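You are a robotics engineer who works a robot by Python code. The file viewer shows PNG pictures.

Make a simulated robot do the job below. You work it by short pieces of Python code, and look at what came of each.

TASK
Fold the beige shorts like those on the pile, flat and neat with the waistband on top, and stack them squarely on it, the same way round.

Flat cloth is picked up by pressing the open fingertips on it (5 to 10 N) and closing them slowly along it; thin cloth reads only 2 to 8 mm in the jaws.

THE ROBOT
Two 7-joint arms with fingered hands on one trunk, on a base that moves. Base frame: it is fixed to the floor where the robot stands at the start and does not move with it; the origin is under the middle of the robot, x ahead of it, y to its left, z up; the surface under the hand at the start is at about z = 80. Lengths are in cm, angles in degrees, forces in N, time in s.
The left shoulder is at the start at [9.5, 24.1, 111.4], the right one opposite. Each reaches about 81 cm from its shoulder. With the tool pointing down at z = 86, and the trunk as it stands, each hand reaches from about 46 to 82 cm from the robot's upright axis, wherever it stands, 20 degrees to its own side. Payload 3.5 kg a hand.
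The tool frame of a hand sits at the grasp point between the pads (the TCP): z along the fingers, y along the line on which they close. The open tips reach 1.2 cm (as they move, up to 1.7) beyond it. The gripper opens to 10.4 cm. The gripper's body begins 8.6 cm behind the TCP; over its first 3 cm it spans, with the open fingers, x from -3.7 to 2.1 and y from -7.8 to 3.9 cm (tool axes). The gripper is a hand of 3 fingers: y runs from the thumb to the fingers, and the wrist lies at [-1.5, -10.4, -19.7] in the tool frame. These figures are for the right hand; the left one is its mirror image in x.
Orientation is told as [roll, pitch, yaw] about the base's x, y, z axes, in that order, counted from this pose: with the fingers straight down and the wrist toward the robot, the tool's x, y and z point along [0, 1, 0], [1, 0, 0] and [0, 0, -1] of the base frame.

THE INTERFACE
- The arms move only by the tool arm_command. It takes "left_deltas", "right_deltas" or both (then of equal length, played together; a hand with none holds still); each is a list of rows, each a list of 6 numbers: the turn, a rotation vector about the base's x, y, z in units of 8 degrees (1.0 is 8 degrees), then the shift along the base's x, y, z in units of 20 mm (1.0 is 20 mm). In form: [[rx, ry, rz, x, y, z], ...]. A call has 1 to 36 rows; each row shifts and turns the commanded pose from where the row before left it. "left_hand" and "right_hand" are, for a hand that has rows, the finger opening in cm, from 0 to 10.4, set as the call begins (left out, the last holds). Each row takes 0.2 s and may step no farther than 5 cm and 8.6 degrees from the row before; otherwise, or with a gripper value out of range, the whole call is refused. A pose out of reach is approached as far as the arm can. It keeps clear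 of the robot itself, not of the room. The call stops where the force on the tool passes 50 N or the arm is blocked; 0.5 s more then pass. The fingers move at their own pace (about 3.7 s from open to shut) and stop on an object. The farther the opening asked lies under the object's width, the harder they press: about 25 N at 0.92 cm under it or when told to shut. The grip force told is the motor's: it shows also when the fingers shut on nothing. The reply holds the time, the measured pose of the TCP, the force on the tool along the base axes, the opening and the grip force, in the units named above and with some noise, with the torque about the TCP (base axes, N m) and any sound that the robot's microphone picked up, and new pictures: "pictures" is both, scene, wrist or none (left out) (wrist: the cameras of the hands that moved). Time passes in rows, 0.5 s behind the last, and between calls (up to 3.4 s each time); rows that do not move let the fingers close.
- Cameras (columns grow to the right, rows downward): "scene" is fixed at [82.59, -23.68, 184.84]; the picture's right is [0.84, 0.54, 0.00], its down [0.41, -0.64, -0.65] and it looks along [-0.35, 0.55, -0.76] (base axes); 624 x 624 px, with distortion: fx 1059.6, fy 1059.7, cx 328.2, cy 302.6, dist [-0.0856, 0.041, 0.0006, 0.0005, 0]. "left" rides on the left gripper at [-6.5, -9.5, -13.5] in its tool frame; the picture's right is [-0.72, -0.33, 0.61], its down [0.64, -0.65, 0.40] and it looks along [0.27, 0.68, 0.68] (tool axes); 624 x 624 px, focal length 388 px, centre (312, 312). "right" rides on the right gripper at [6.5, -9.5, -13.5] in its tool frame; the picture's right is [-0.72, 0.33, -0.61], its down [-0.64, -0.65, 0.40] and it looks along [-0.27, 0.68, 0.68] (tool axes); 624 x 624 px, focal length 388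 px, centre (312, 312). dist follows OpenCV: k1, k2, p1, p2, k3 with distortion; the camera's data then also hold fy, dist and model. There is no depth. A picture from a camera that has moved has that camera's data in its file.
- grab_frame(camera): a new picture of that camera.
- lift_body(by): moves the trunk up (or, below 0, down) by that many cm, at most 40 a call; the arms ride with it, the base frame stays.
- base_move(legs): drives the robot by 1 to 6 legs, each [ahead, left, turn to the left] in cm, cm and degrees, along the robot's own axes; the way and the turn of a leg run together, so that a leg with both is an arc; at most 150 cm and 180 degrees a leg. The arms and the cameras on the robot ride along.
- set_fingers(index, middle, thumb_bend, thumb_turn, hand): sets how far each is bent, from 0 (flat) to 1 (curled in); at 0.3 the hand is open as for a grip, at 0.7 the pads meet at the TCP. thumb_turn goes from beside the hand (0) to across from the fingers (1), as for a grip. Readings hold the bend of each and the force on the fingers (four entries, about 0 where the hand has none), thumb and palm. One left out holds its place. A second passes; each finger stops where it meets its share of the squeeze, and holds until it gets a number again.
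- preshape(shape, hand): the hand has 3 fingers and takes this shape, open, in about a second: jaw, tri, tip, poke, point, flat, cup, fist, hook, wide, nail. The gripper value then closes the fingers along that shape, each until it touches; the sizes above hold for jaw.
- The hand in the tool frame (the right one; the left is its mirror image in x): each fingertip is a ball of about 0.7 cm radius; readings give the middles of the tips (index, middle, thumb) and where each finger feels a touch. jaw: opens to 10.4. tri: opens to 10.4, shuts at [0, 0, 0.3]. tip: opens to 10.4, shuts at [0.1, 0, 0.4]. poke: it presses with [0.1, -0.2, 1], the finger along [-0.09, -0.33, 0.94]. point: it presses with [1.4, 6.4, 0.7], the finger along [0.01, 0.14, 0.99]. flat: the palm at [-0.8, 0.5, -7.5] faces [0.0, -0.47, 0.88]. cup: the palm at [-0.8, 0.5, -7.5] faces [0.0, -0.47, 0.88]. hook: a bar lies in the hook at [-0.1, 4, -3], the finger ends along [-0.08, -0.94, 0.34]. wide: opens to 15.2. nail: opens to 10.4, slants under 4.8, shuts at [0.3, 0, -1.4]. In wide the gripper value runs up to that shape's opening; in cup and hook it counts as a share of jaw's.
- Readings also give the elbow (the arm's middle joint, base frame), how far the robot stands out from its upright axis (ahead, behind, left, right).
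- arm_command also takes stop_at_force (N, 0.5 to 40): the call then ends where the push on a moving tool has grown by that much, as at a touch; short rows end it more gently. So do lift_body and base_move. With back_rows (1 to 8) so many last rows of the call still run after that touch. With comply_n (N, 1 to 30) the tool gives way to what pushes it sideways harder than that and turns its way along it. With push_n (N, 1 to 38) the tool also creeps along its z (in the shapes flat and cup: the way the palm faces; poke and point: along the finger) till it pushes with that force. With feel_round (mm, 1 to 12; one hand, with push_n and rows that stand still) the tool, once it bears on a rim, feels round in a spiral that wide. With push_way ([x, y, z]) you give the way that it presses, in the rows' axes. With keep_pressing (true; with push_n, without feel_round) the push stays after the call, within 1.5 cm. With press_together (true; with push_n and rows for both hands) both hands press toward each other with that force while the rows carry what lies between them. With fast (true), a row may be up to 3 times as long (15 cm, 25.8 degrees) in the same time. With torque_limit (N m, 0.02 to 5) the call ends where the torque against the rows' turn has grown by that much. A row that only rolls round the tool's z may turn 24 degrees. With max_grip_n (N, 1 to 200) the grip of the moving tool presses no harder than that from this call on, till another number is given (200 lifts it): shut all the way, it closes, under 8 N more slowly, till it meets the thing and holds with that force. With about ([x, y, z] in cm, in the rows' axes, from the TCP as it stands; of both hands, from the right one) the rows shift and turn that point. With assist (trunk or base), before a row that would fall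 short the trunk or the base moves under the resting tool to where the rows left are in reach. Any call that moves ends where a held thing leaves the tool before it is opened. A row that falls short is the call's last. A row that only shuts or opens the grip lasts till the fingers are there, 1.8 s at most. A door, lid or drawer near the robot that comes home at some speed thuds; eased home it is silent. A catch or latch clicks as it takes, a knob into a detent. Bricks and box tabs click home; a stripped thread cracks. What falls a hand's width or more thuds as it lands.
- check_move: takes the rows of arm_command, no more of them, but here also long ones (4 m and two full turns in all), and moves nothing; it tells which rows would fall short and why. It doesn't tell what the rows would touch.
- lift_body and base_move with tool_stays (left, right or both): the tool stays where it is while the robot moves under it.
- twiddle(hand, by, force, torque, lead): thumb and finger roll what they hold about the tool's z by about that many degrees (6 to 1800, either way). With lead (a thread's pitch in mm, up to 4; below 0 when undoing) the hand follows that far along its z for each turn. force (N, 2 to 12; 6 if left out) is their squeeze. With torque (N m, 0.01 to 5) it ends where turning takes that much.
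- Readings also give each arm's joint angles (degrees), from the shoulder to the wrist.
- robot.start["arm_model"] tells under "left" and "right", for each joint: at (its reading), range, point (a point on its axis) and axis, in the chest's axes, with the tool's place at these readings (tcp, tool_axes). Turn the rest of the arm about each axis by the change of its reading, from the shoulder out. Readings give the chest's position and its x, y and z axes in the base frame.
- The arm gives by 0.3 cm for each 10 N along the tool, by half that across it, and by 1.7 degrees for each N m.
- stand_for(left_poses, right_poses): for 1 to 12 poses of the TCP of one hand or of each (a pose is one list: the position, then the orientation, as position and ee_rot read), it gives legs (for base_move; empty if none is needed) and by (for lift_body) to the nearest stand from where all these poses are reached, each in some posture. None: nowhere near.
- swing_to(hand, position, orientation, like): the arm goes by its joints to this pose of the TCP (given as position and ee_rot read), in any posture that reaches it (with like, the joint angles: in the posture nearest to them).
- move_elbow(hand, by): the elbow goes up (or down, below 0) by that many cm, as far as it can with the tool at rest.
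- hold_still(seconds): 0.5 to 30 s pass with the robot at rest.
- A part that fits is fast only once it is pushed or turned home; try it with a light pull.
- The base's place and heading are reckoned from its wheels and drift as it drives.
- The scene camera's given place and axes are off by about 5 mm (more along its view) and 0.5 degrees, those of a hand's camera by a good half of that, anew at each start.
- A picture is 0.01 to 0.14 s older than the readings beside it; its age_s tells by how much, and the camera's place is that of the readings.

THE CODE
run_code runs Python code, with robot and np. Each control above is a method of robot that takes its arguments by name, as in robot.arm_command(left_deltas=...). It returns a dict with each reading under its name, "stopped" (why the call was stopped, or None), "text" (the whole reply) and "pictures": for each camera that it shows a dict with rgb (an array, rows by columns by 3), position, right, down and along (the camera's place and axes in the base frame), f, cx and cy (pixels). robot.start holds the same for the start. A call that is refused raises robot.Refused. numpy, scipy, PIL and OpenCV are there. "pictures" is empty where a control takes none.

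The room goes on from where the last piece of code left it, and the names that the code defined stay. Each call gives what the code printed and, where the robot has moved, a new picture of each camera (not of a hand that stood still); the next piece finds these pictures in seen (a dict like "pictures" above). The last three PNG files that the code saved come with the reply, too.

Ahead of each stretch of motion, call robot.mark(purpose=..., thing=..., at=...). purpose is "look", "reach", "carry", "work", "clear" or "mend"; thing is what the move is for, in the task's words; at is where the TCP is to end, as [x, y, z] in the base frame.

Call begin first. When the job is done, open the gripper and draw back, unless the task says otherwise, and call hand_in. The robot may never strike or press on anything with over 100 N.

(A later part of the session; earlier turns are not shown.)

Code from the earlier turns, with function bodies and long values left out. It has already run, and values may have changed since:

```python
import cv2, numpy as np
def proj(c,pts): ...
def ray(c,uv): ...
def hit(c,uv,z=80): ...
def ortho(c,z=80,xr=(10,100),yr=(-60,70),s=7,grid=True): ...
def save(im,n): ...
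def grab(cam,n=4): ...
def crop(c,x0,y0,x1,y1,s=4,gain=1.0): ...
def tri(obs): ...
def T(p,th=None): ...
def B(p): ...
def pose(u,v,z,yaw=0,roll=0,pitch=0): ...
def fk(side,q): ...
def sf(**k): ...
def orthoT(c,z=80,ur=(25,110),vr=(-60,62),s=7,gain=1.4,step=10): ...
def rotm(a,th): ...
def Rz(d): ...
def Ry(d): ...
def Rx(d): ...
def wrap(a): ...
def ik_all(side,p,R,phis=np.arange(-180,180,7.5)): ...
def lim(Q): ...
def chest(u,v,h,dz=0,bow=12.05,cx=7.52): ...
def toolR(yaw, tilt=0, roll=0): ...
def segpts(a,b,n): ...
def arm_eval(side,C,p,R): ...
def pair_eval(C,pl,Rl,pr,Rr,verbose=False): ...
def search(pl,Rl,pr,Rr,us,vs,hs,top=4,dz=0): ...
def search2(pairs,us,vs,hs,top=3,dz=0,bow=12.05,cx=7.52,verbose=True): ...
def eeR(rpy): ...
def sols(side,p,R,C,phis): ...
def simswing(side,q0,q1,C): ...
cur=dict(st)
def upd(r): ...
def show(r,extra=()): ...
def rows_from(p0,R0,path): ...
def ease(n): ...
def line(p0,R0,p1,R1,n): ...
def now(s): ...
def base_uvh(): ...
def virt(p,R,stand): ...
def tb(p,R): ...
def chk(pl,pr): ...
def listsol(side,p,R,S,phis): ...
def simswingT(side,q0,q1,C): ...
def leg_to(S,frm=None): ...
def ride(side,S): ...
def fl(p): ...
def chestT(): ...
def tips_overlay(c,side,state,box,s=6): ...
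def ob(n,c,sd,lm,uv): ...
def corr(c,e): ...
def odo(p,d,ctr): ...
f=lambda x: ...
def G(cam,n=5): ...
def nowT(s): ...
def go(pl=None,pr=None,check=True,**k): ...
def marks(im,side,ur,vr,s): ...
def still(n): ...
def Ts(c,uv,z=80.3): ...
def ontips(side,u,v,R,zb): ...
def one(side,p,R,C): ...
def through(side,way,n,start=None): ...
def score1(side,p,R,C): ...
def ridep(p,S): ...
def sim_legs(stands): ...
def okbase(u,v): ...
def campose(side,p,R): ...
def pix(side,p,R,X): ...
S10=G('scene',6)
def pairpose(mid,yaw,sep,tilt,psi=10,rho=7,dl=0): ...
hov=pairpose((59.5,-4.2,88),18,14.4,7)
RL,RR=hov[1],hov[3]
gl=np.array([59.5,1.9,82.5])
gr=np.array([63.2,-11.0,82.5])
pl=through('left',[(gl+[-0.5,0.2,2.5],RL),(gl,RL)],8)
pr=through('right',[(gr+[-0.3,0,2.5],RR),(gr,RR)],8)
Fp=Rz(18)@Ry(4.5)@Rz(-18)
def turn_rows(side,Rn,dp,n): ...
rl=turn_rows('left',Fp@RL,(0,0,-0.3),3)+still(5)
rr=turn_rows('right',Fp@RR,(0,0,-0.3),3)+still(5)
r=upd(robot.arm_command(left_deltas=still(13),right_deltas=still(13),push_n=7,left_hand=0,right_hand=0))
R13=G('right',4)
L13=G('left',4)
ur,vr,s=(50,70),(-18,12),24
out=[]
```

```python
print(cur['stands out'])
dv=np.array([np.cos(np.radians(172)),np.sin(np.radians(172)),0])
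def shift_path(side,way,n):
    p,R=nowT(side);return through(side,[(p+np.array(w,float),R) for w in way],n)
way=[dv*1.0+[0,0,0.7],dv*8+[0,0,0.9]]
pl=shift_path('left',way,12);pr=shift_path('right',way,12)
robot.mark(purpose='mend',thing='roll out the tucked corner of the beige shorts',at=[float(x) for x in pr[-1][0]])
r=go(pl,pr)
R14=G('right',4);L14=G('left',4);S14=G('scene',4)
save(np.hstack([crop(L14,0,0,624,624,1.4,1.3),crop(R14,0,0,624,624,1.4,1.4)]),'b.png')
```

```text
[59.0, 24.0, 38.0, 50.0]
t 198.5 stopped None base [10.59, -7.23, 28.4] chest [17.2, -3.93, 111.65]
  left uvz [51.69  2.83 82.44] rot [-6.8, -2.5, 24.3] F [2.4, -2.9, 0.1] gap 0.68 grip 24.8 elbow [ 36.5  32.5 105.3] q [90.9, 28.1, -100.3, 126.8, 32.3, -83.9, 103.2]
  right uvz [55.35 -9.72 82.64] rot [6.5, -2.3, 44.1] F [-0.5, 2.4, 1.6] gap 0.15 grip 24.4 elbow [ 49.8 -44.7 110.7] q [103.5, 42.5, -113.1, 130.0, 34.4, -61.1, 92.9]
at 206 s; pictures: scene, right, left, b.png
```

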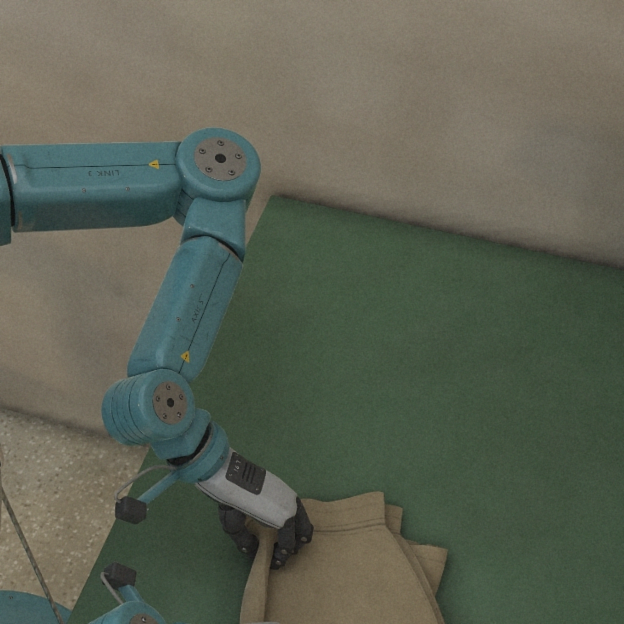

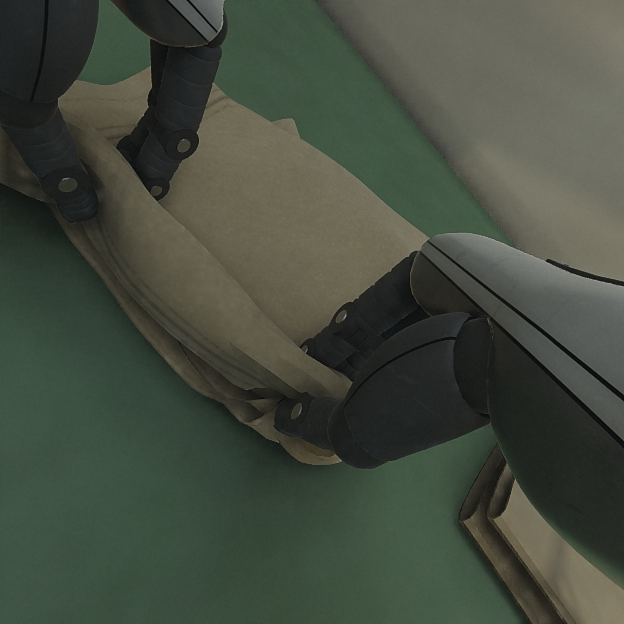

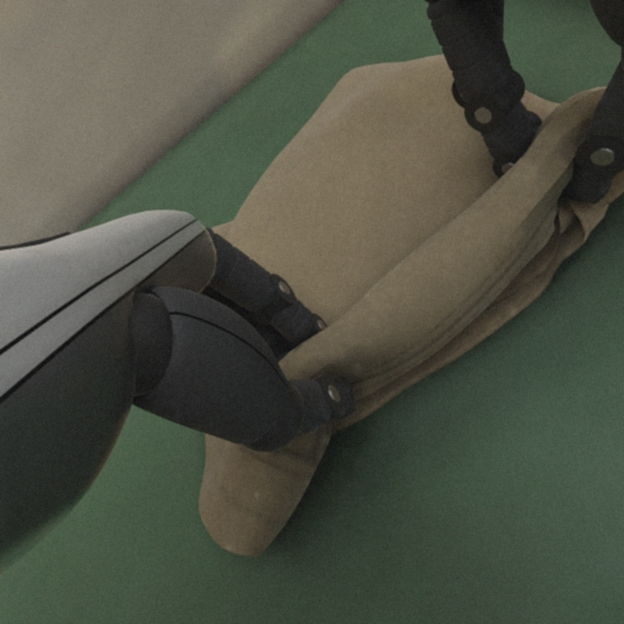

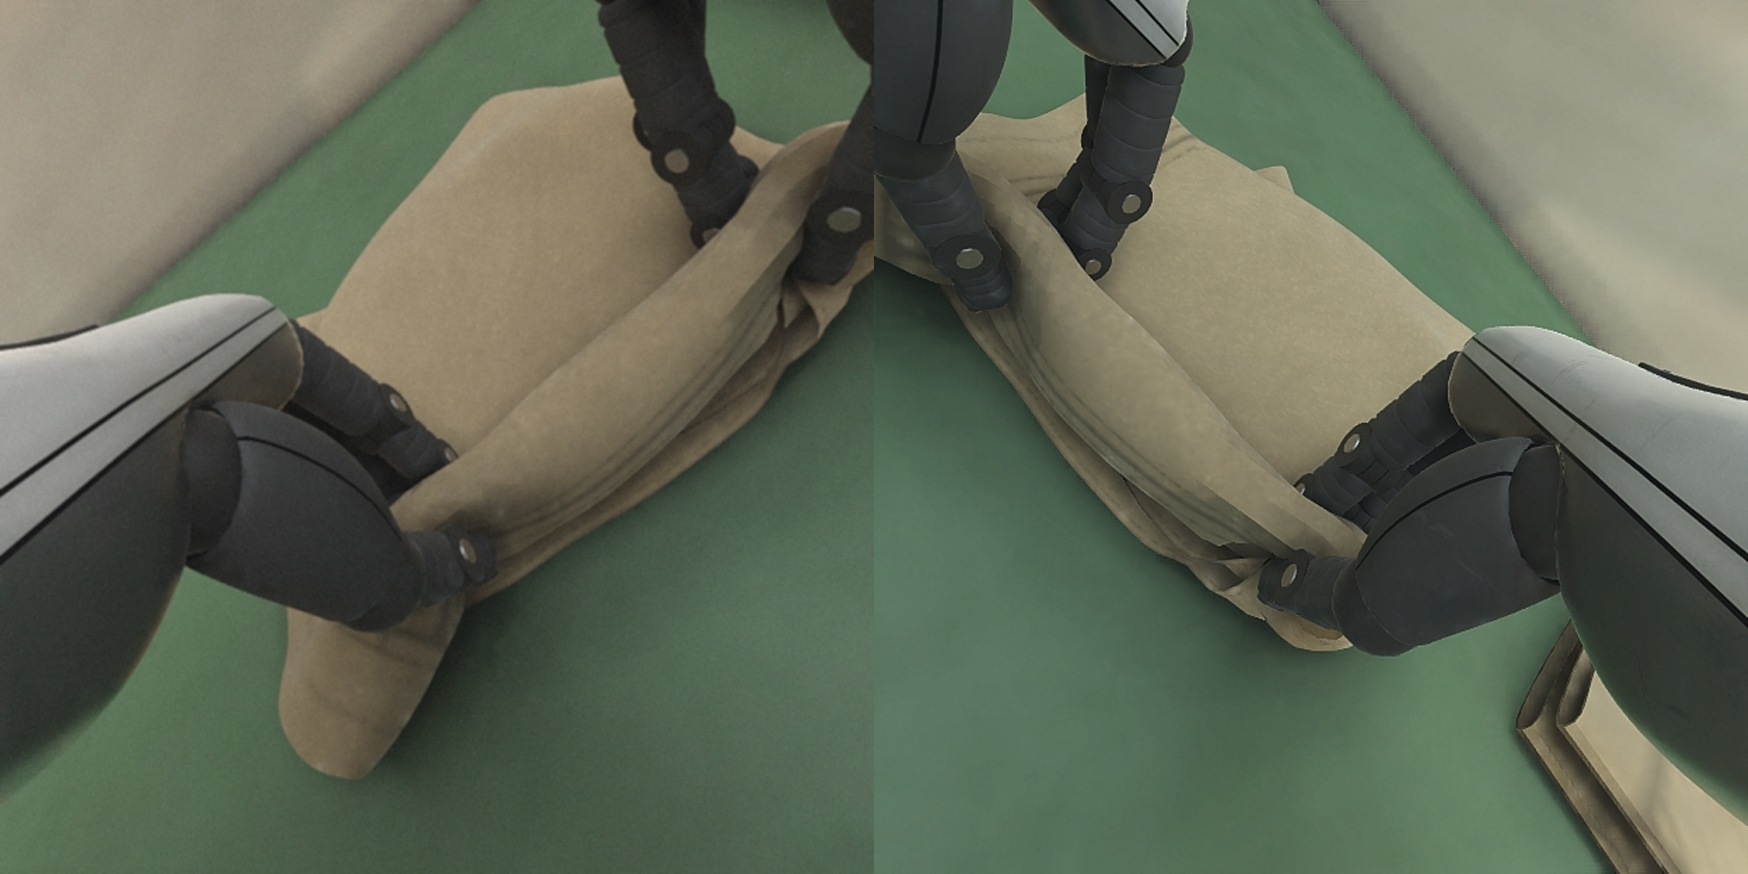

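```python
a=orthoT(S10,80.8,(35,85),(-5,25),16,gain=1.5,step=5);b=orthoT(S14,80.8,(35,85),(-5,25),16,gain=1.5,step=5)
c_=orthoT(L14,81.5,(35,85),(-20,20),16,gain=1.5,step=5)
save(np.hstack([a,b,c_]),'a.png')
save(crop(S14,300,470,470,624,6,1.7),'b.png')
```

```text
at 206 s; pictures: a.png, b.png
```

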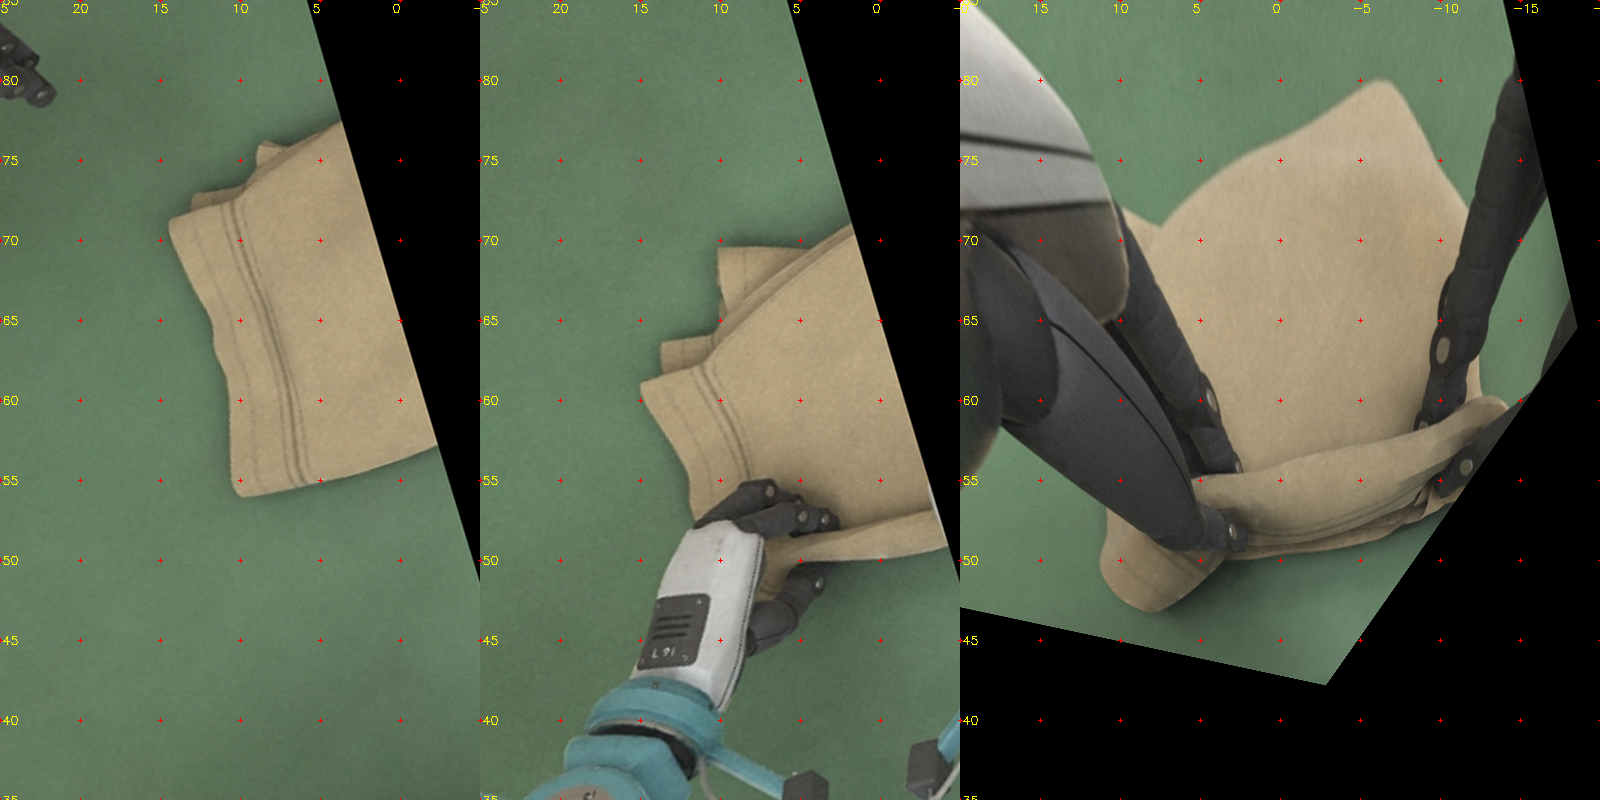

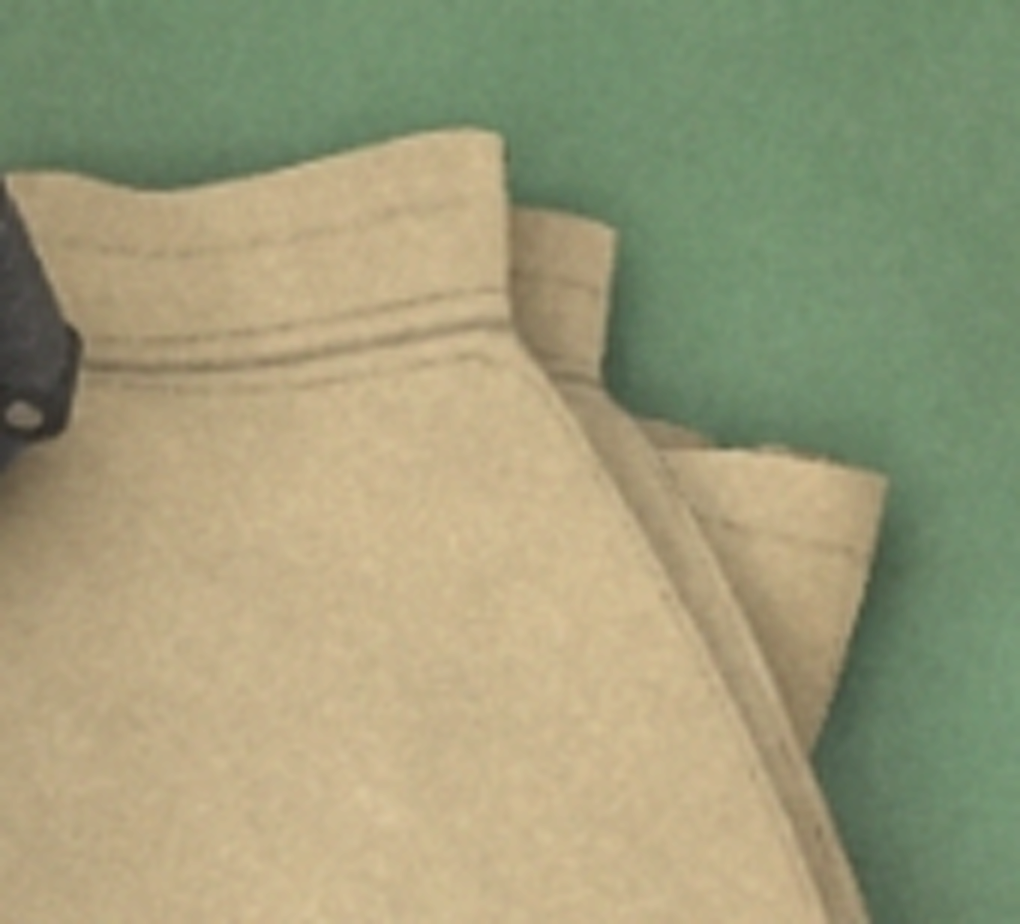

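```python
u,v,h=base_uvh();S6=(u-10,v+1.8,h)
robot.mark(purpose='mend',thing='roll out the tucked corner of the beige shorts',at=[float(x) for x in B(ride('right',S6))])
r=upd(robot.base_move(legs=[leg_to(S6)]));show(r);print(base_uvh())
R15=G('right',4);L15=G('left',4);S15=G('scene',4)
b=orthoT(S15,80.8,(28,78),(-5,25),16,gain=1.5,step=5)
c_=orthoT(L15,81.5,(28,78),(-20,20),16,gain=1.5,step=5)
d_=orthoT(R15,81.5,(28,78),(-20,20),16,gain=1.5,step=5)
save(np.hstack([b,c_,d_]),'a.png')
```

```text
t 208.1 stopped None base [0.33, -8.94, 28.5] chest [7.11, -5.1, 111.65]
  left uvz [41.61  4.5  82.4 ] rot [-6.8, -2.4, 24.3] F [1.0, -2.9, 0.3] gap 0.68 grip 24.9 elbow [ 26.5  34.2 105.2] q [90.8, 28.0, -100.3, 126.8, 32.4, -84.0, 103.2]
  right uvz [45.28 -8.02 82.6 ] rot [6.6, -2.2, 44.2] F [-1.3, 2.8, 1.8] gap 0.15 grip 24.7 elbow [ 39.7 -42.9 110.7] q [103.5, 42.5, -113.2, 130.1, 34.4, -61.0, 92.9]
(np.float64(-2.1772835717173185), np.float64(-8.677092614944817), 12.3)
at 208 s; pictures: scene, right, left, a.png
```

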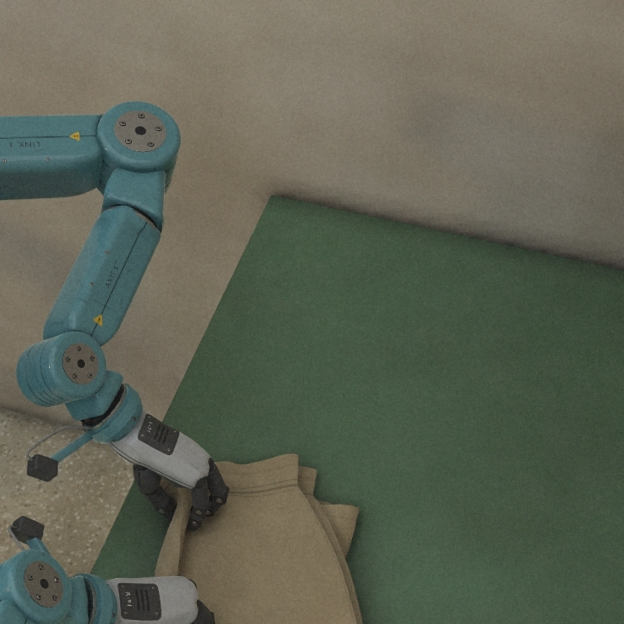

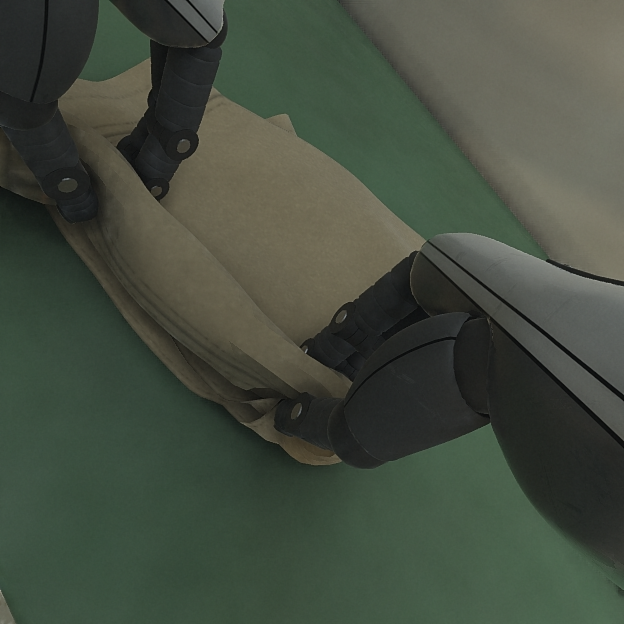

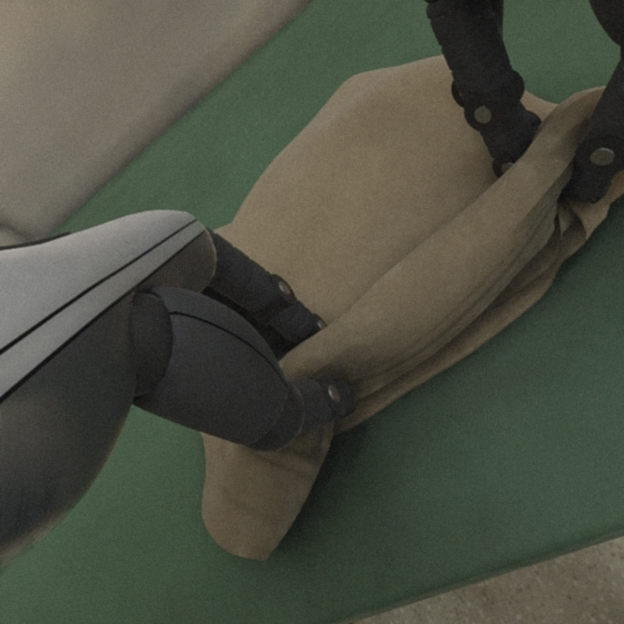

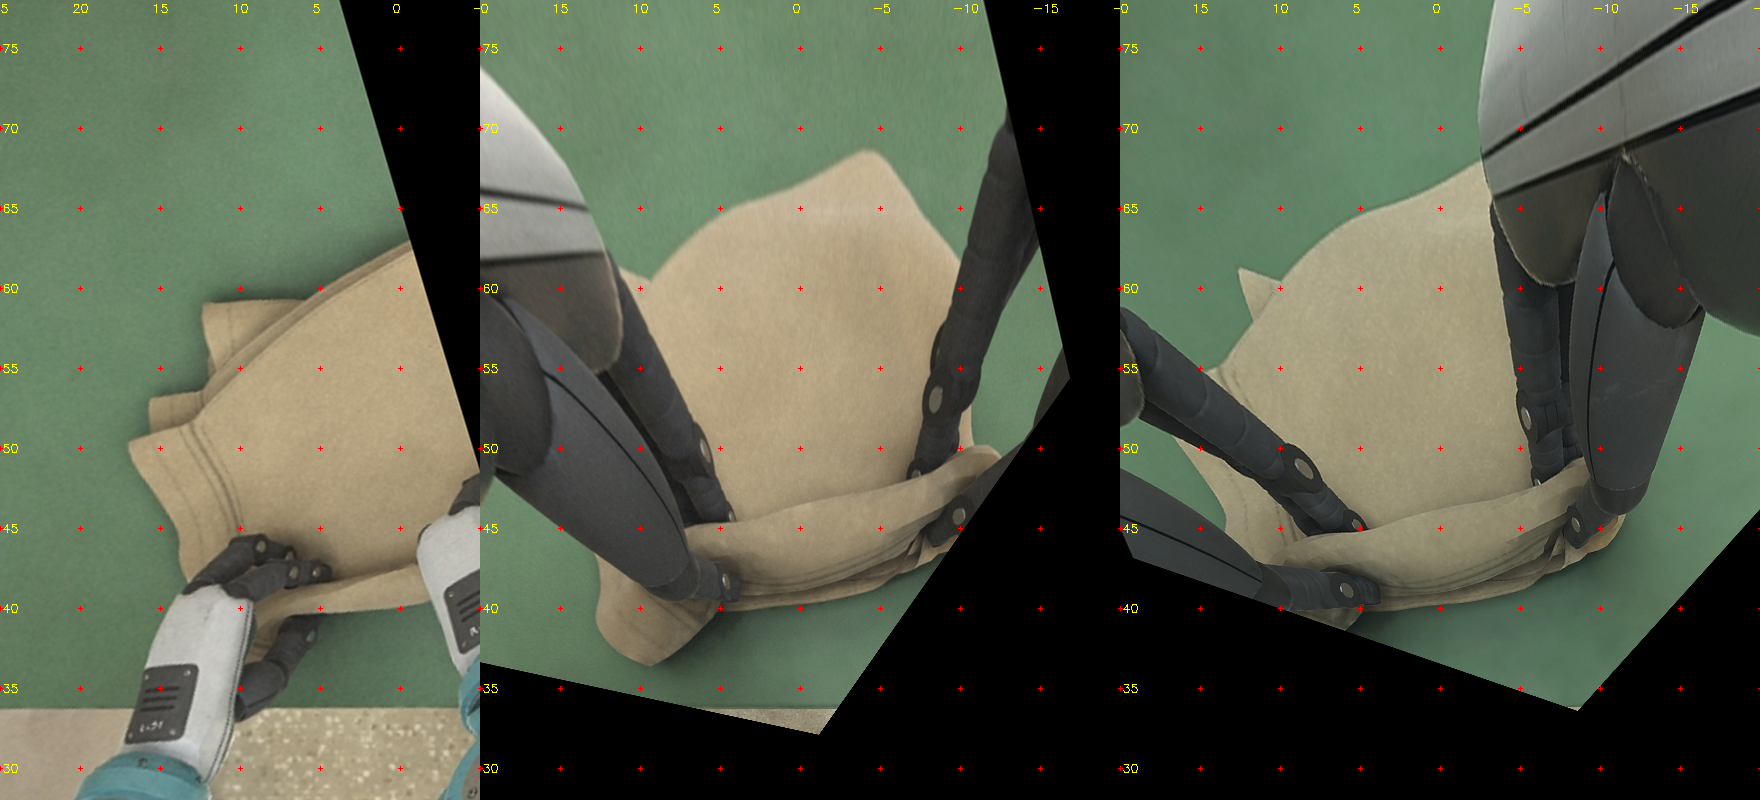

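```python
def rel_path(side,n1,n2):
    p,R=nowT(side);back=-R[:,1]*[1,1,0]
    a=through(side,[(p+back*1.6+[0,0,0.3],R)],n1)
    return a
pl=rel_path('left',9,0);pr=rel_path('right',9,0)
robot.mark(purpose='clear',thing='beige shorts',at=[float(x) for x in pr[-1][0]])
r=go(pl,pr,left_hand=5.4,right_hand=5.4)
R16=G('right',3);L16=G('left',3)
save(np.hstack([crop(L16,0,0,624,624,1.4,1.3),crop(R16,0,0,624,624,1.4,1.4)]),'b.png')
```

```text
t 210.3 stopped None base [0.29, -8.94, 28.5] chest [7.05, -5.1, 111.65]
  left uvz [39.93  4.31 82.68] rot [-6.7, -2.4, 24.4] F [0.3, -0.3, -0.3] gap 5.43 grip 0.1 elbow [ 26.4  34.2 105. ] q [90.3, 28.0, -100.2, 130.2, 31.9, -87.2, 104.9]
  right uvz [43.81 -8.77 82.9 ] rot [6.5, -2.1, 44.2] F [0.7, -0.2, 1.1] gap 5.43 grip 0.1 elbow [ 39.4 -43.7 110.6] q [103.2, 44.1, -113.1, 133.7, 33.4, -63.2, 93.9]
at 210 s; pictures: scene, right, left, b.png
```

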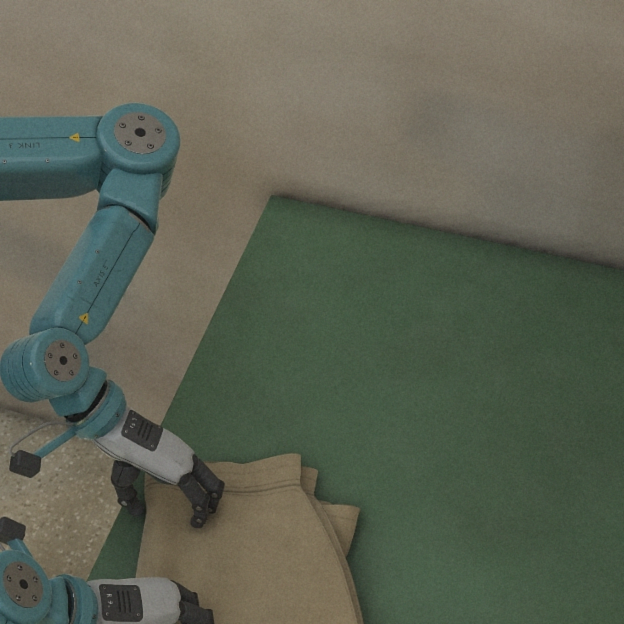

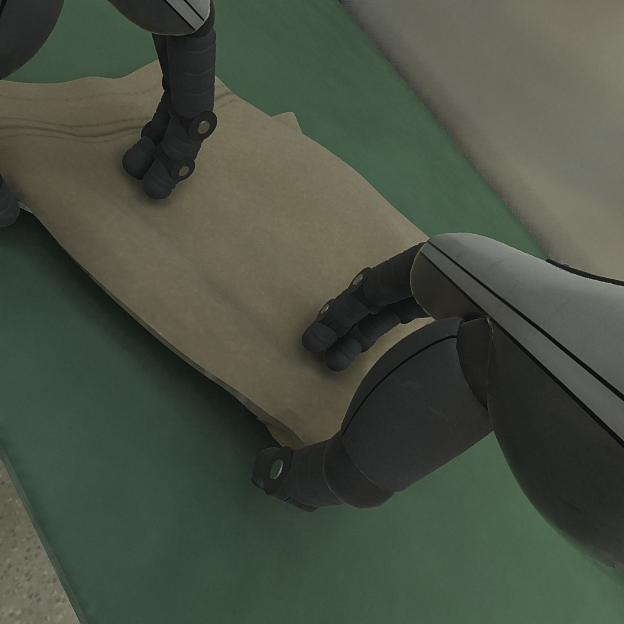

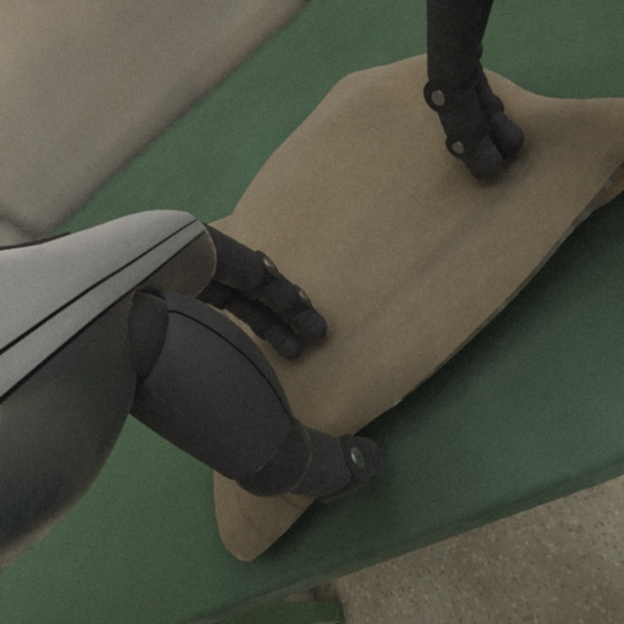

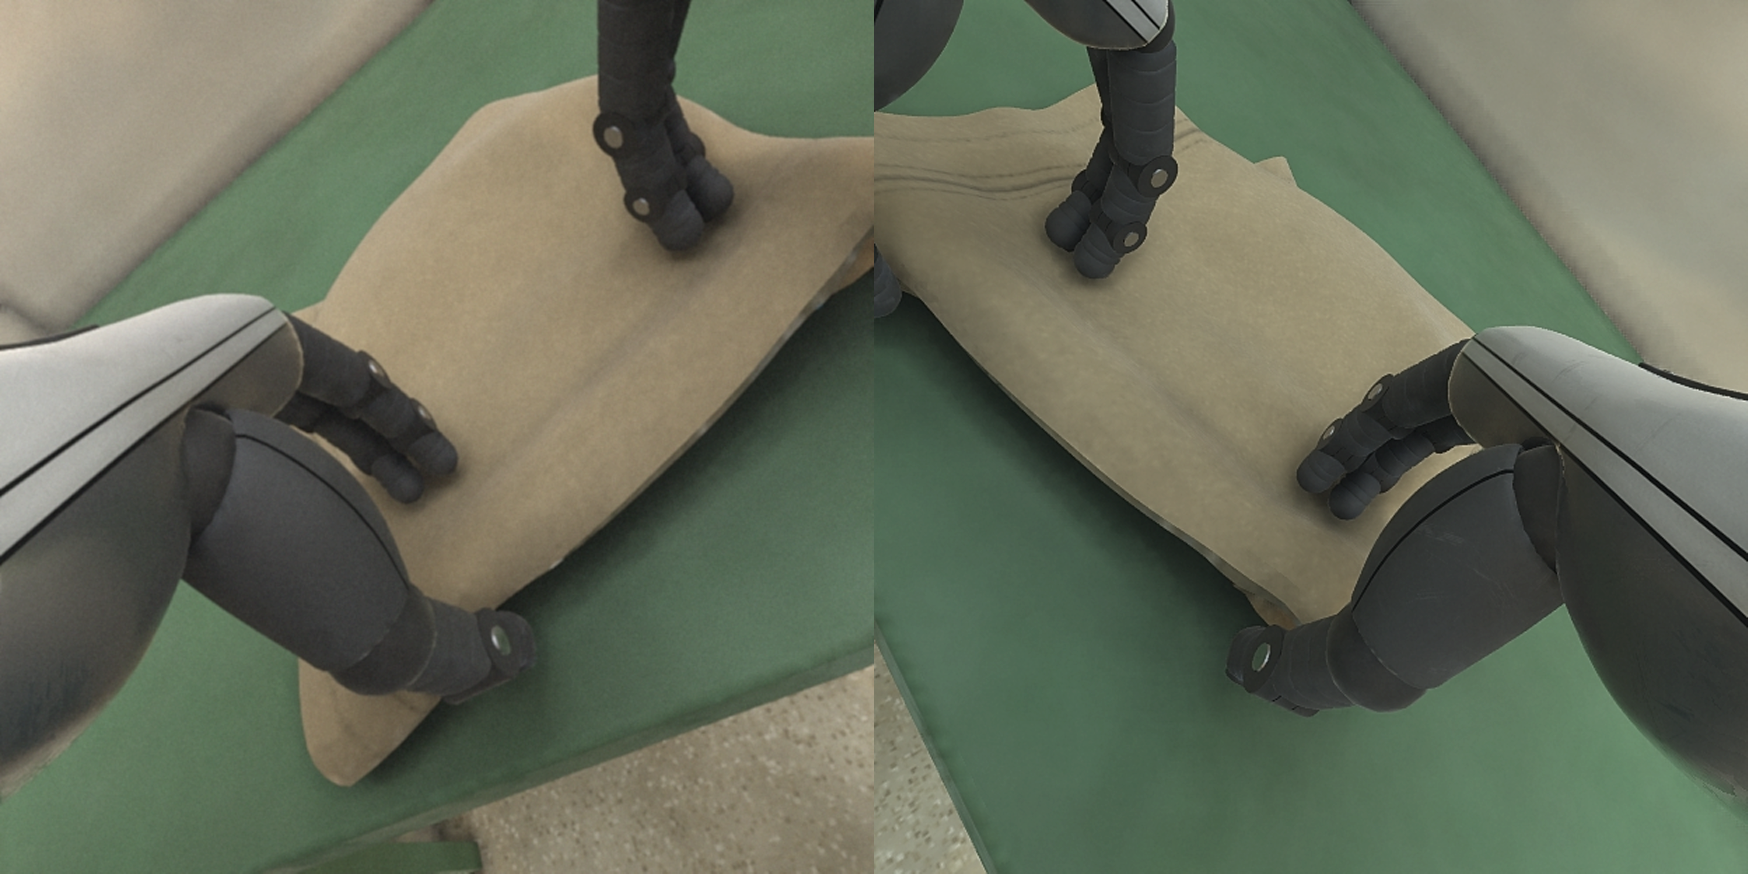

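```python
def fpair(mid,nrm,sep,tilt,offs=(20,20),rolls=(20,20)):
    "hands on a fold whose outward normal heads nrm; tilt about the fold line"
    F=Rz(nrm)@Ry(-tilt);mid=np.array(mid,float);e=Rz(nrm)@np.array([0,1,0.])
    return (mid+e*sep/2,F@toolR(offs[0],0,rolls[0]),mid-e*sep/2,F@toolR(offs[1],0,rolls[1]))
import time as _t;t0=_t.time()
for offs,rolls in [((20,20),(20,20)),((10,20),(10,15)),((10,15),(5,10)),((0,15),(0,15)),((10,25),(10,10))]:
    lay=[fpair((75.5,-22,107),-90,20.5,0,offs,rolls),fpair((75.5,-34,95),-90,20.5,-10,offs,rolls),fpair((75.5,-45,86),-90,20.5,-15,offs,rolls)]
    print(offs,rolls)
    for dz in (0,6):
        search2(lay,[19],[-14,-10,-6,-2,2],[-45,-38,-30,-22],top=3,dz=dz,verbose=False)
    print(' start',end=' ');search2(lay[:2],[18],[-6,-2,2,6,10],[-45,-38,-30,-22],top=3,verbose=False)
    print(' end',end=' ');search2(lay[1:],[18],[-22,-18,-14,-10,-6,-2],[-45,-38,-30,-22],top=3,verbose=False)
print(_t.time()-t0)
```

```text
(20, 20) (20, 20)
[(-99.0, 19.0, 2.0, -22.0), (-99.0, 19.0, 2.0, -30.0), (-99.0, 19.0, 2.0, -38.0)]
[(-99.0, 19.0, 2.0, -22.0), (-99.0, 19.0, 2.0, -30.0), (-99.0, 19.0, 2.0, -38.0)]
 start [(3.5, 18.0, -6.0, -30.0), (3.3, 18.0, -2.0, -38.0), (2.7, 18.0, 2.0, -45.0)]
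 end [(4.3, 18.0, -10.0, -45.0), (4.3, 18.0, -22.0, -30.0), (4.2, 18.0, -18.0, -38.0)]
(10, 20) (10, 15)
[(-99.0, 19.0, 2.0, -22.0), (-99.0, 19.0, 2.0, -30.0), (-99.0, 19.0, 2.0, -38.0)]
[(-99.0, 19.0, 2.0, -22.0), (-99.0, 19.0, 2.0, -30.0), (-99.0, 19.0, 2.0, -38.0)]
 start [(2.6, 18.0, -2.0, -38.0), (1.9, 18.0, 2.0, -45.0), (1.0, 18.0, -6.0, -38.0)]
 end [(4.4, 18.0, -22.0, -30.0), (3.6, 18.0, -18.0, -38.0), (2.8, 18.0, -14.0, -45.0)]
(10, 15) (5, 10)
[(-99.0, 19.0, 2.0, -22.0), (-99.0, 19.0, 2.0, -30.0), (-99.0, 19.0, 2.0, -38.0)]
[(-99.0, 19.0, 2.0, -22.0), (-99.0, 19.0, 2.0, -30.0), (-99.0, 19.0, 2.0, -38.0)]
 start [(0.2, 18.0, -2.0, -38.0), (-99.0, 18.0, 10.0, -22.0), (-99.0, 18.0, 10.0, -30.0)]
 end [(2.5, 18.0, -22.0, -30.0), (2.2, 18.0, -18.0, -38.0), (-99.0, 18.0, -2.0, -22.0)]
(0, 15) (0, 15)
[(-99.0, 19.0, 2.0, -22.0), (-99.0, 19.0, 2.0, -30.0), (-99.0, 19.0, 2.0, -38.0)]
[(-99.0, 19.0, 2.0, -22.0), (-99.0, 19.0, 2.0, -30.0), (-99.0, 19.0, 2.0, -38.0)]
 start [(-99.0, 18.0, 10.0, -22.0), (-99.0, 18.0, 10.0, -30.0), (-99.0, 18.0, 10.0, -38.0)]
 end [(-99.0, 18.0, -2.0, -22.0), (-99.0, 18.0, -2.0, -30.0), (-99.0, 18.0, -2.0, -38.0)]
(10, 25) (10, 10)
[(-99.0, 19.0, 2.0, -22.0), (-99.0, 19.0, 2.0, -30.0), (-99.0, 19.0, 2.0, -38.0)]
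[(-99.0, 19.0, 2.0, -22.0), (-99.0, 19.0, 2.0, -30.0), (-99.0, 19.0, 2.0, -38.0)]
 start [(2.3, 18.0, -2.0, -38.0), (1.5, 18.0, 2.0, -45.0), (0.9, 18.0, -6.0, -30.0)]
 end [(4.3, 18.0, -22.0, -30.0), (3.4, 18.0, -18.0, -38.0), (2.6, 18.0, -14.0, -45.0)]
1.0167524814605713
at 210 s; pictures: none, as the robot has not moved
```

```python
pk=[fpair((53,-5.5,82),-73,19.5,-6,(5,5),(6,8)),fpair((53,-5.5,108),-73,20.5,0,(10,15),(10,12))]
search2(pk,[-2,2,6,10,14],[-4,2,8,14,20,26],[-55,-45,-35,-25,-15],top=25)
pl=through('left',[((40,5,88),nowT('left')[1]),((50,10,95),toolR(-15,3,0))],14)
pr=through('right',[((43.8,-9,88),nowT('right')[1]),((47,-20,92),toolR(30,5,8))],14)
chk(pl,pr)
for X in [(64.5,-4,83),(41.5,-11,81)]: print(pix('right',(47,-20,92),toolR(30,5,8),X),pix('left',(50,10,95),toolR(-15,3,0),X))
```

```text
[(1.4, 2.0, 14.0, -35.0), (1.4, 10.0, 20.0, -55.0), (1.4, 6.0, 26.0, -45.0), (1.4, 6.0, 20.0, -55.0), (1.4, 6.0, 14.0, -25.0), (1.4, -2.0, 26.0, -55.0), (1.4, 2.0, 20.0, -25.0), (1.4, -2.0, 8.0, -25.0), (1.4, 10.0, 26.0, -15.0), (1.4, 2.0, 26.0, -25.0), (1.4, -2.0, 20.0, -25.0), (1.4, -2.0, 2.0, -25.0), (1.4, 14.0, 26.0, -35.0), (1.4, 14.0, 26.0, -55.0), (1.4, -2.0, 20.0, -35.0), (1.4, 14.0, 26.0, -45.0), (1.4, 10.0, 26.0, -25.0), (1.4, 10.0, 26.0, -45.0), (1.4, 10.0, 20.0, -15.0), (1.4, 10.0, 20.0, -25.0), (1.4, 6.0, 26.0, -35.0), (1.4, 2.0, 8.0, -35.0), (1.4, -2.0, 26.0, -25.0), (1.4, -2.0, 14.0, -45.0), (1.4, -2.0, -4.0, -15.0)]
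   L [ 90.  47. -90.  96.  64. -55.  21.] phi 90.0 body 14.8 wall 19.3 tab 17.3 d 43.0
   R [ 93.   0. -98.  98.  52. -99. 135.] phi 97.5 body 7.0 wall 54.0 tab 16.8 d 42.4
   arms 1.4
   L [110.  45. -69.  97.  76. -85.  19.] phi 75.0 body 14.3 wall 20.4 tab 26.4 d 42.9
   R [ 126.    5.  -82.  102.   77. -104.  121.] phi 112.5 body 5.1 wall 54.4 tab 30.0 d 41.0
   arms 3.8
every row is in reach
(array([285.70404605, 226.27222201]), np.float64(39.474428780126296)) (array([419.56695229, 215.31962328]), np.float64(35.07779208579357))
(array([ 57.91954754, 370.38505709]), np.float64(22.517951564060738)) (array([866.09651529, 244.48147899]), np.float64(18.34963265353535))
at 210 s; pictures: scene
```

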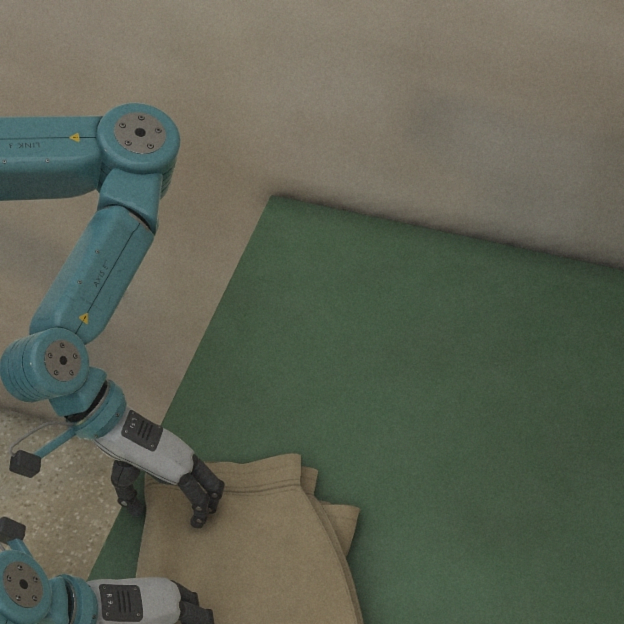

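```python
pl=through('left',[((38.8,4.3,86),nowT('left')[1]),((42,7,92),toolR(0,3,-4)),((51,11,95),toolR(-18,3,0))],16)
pr=through('right',[((42.8,-9.4,86),nowT('right')[1]),((45,-15,91),toolR(28,3,8)),((51,-21,91),toolR(28,5,10))],16)
print(pix('right',(51,-21,91),toolR(28,5,10),(64.5,-4,83)))
robot.mark(purpose='reach',thing='ends of the cross fold of the beige shorts',at=[float(x) for x in pr[-1][0]])
r=go(pl,pr)
R17=G('right',6);L17=G('left',6);S17=G('scene',5)
save(crop(R17,0,150,330,420,4,1.6),'a.png')
b=orthoT(S17,80.8,(28,78),(-5,25),16,gain=1.5,step=5)
c_=orthoT(L17,81.5,(28,78),(-20,20),16,gain=1.5,step=5)
d_=orthoT(R17,81.5,(28,78),(-20,20),16,gain=1.5,step=5)
save(np.hstack([b,c_,d_]),'b.png')
```

```text
(array([249.70394816, 215.08418366]), np.float64(36.073482017462545))
t 214.0 stopped None base [0.29, -8.94, 28.5] chest [7.07, -5.09, 111.57]
  left uvz [51.04 11.   95.1 ] rot [-0.3, -3.1, -1.9] F [-0.1, 0.0, -0.3] gap 5.43 grip 0.0 elbow [ 23.8  38.4 112.7] q [105.4, 38.0, -88.1, 108.7, 65.8, -63.0, 46.8]
  right uvz [ 50.97 -20.97  91.07] rot [10.2, -5.1, 44.3] F [0.9, 0.1, 0.9] gap 5.43 grip 0.1 elbow [ 29.1 -55.2 113.1] q [117.6, 73.6, -111.5, 128.6, 63.8, -45.1, 53.5]
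at 214 s; pictures: scene, right, left, a.png, b.png
```

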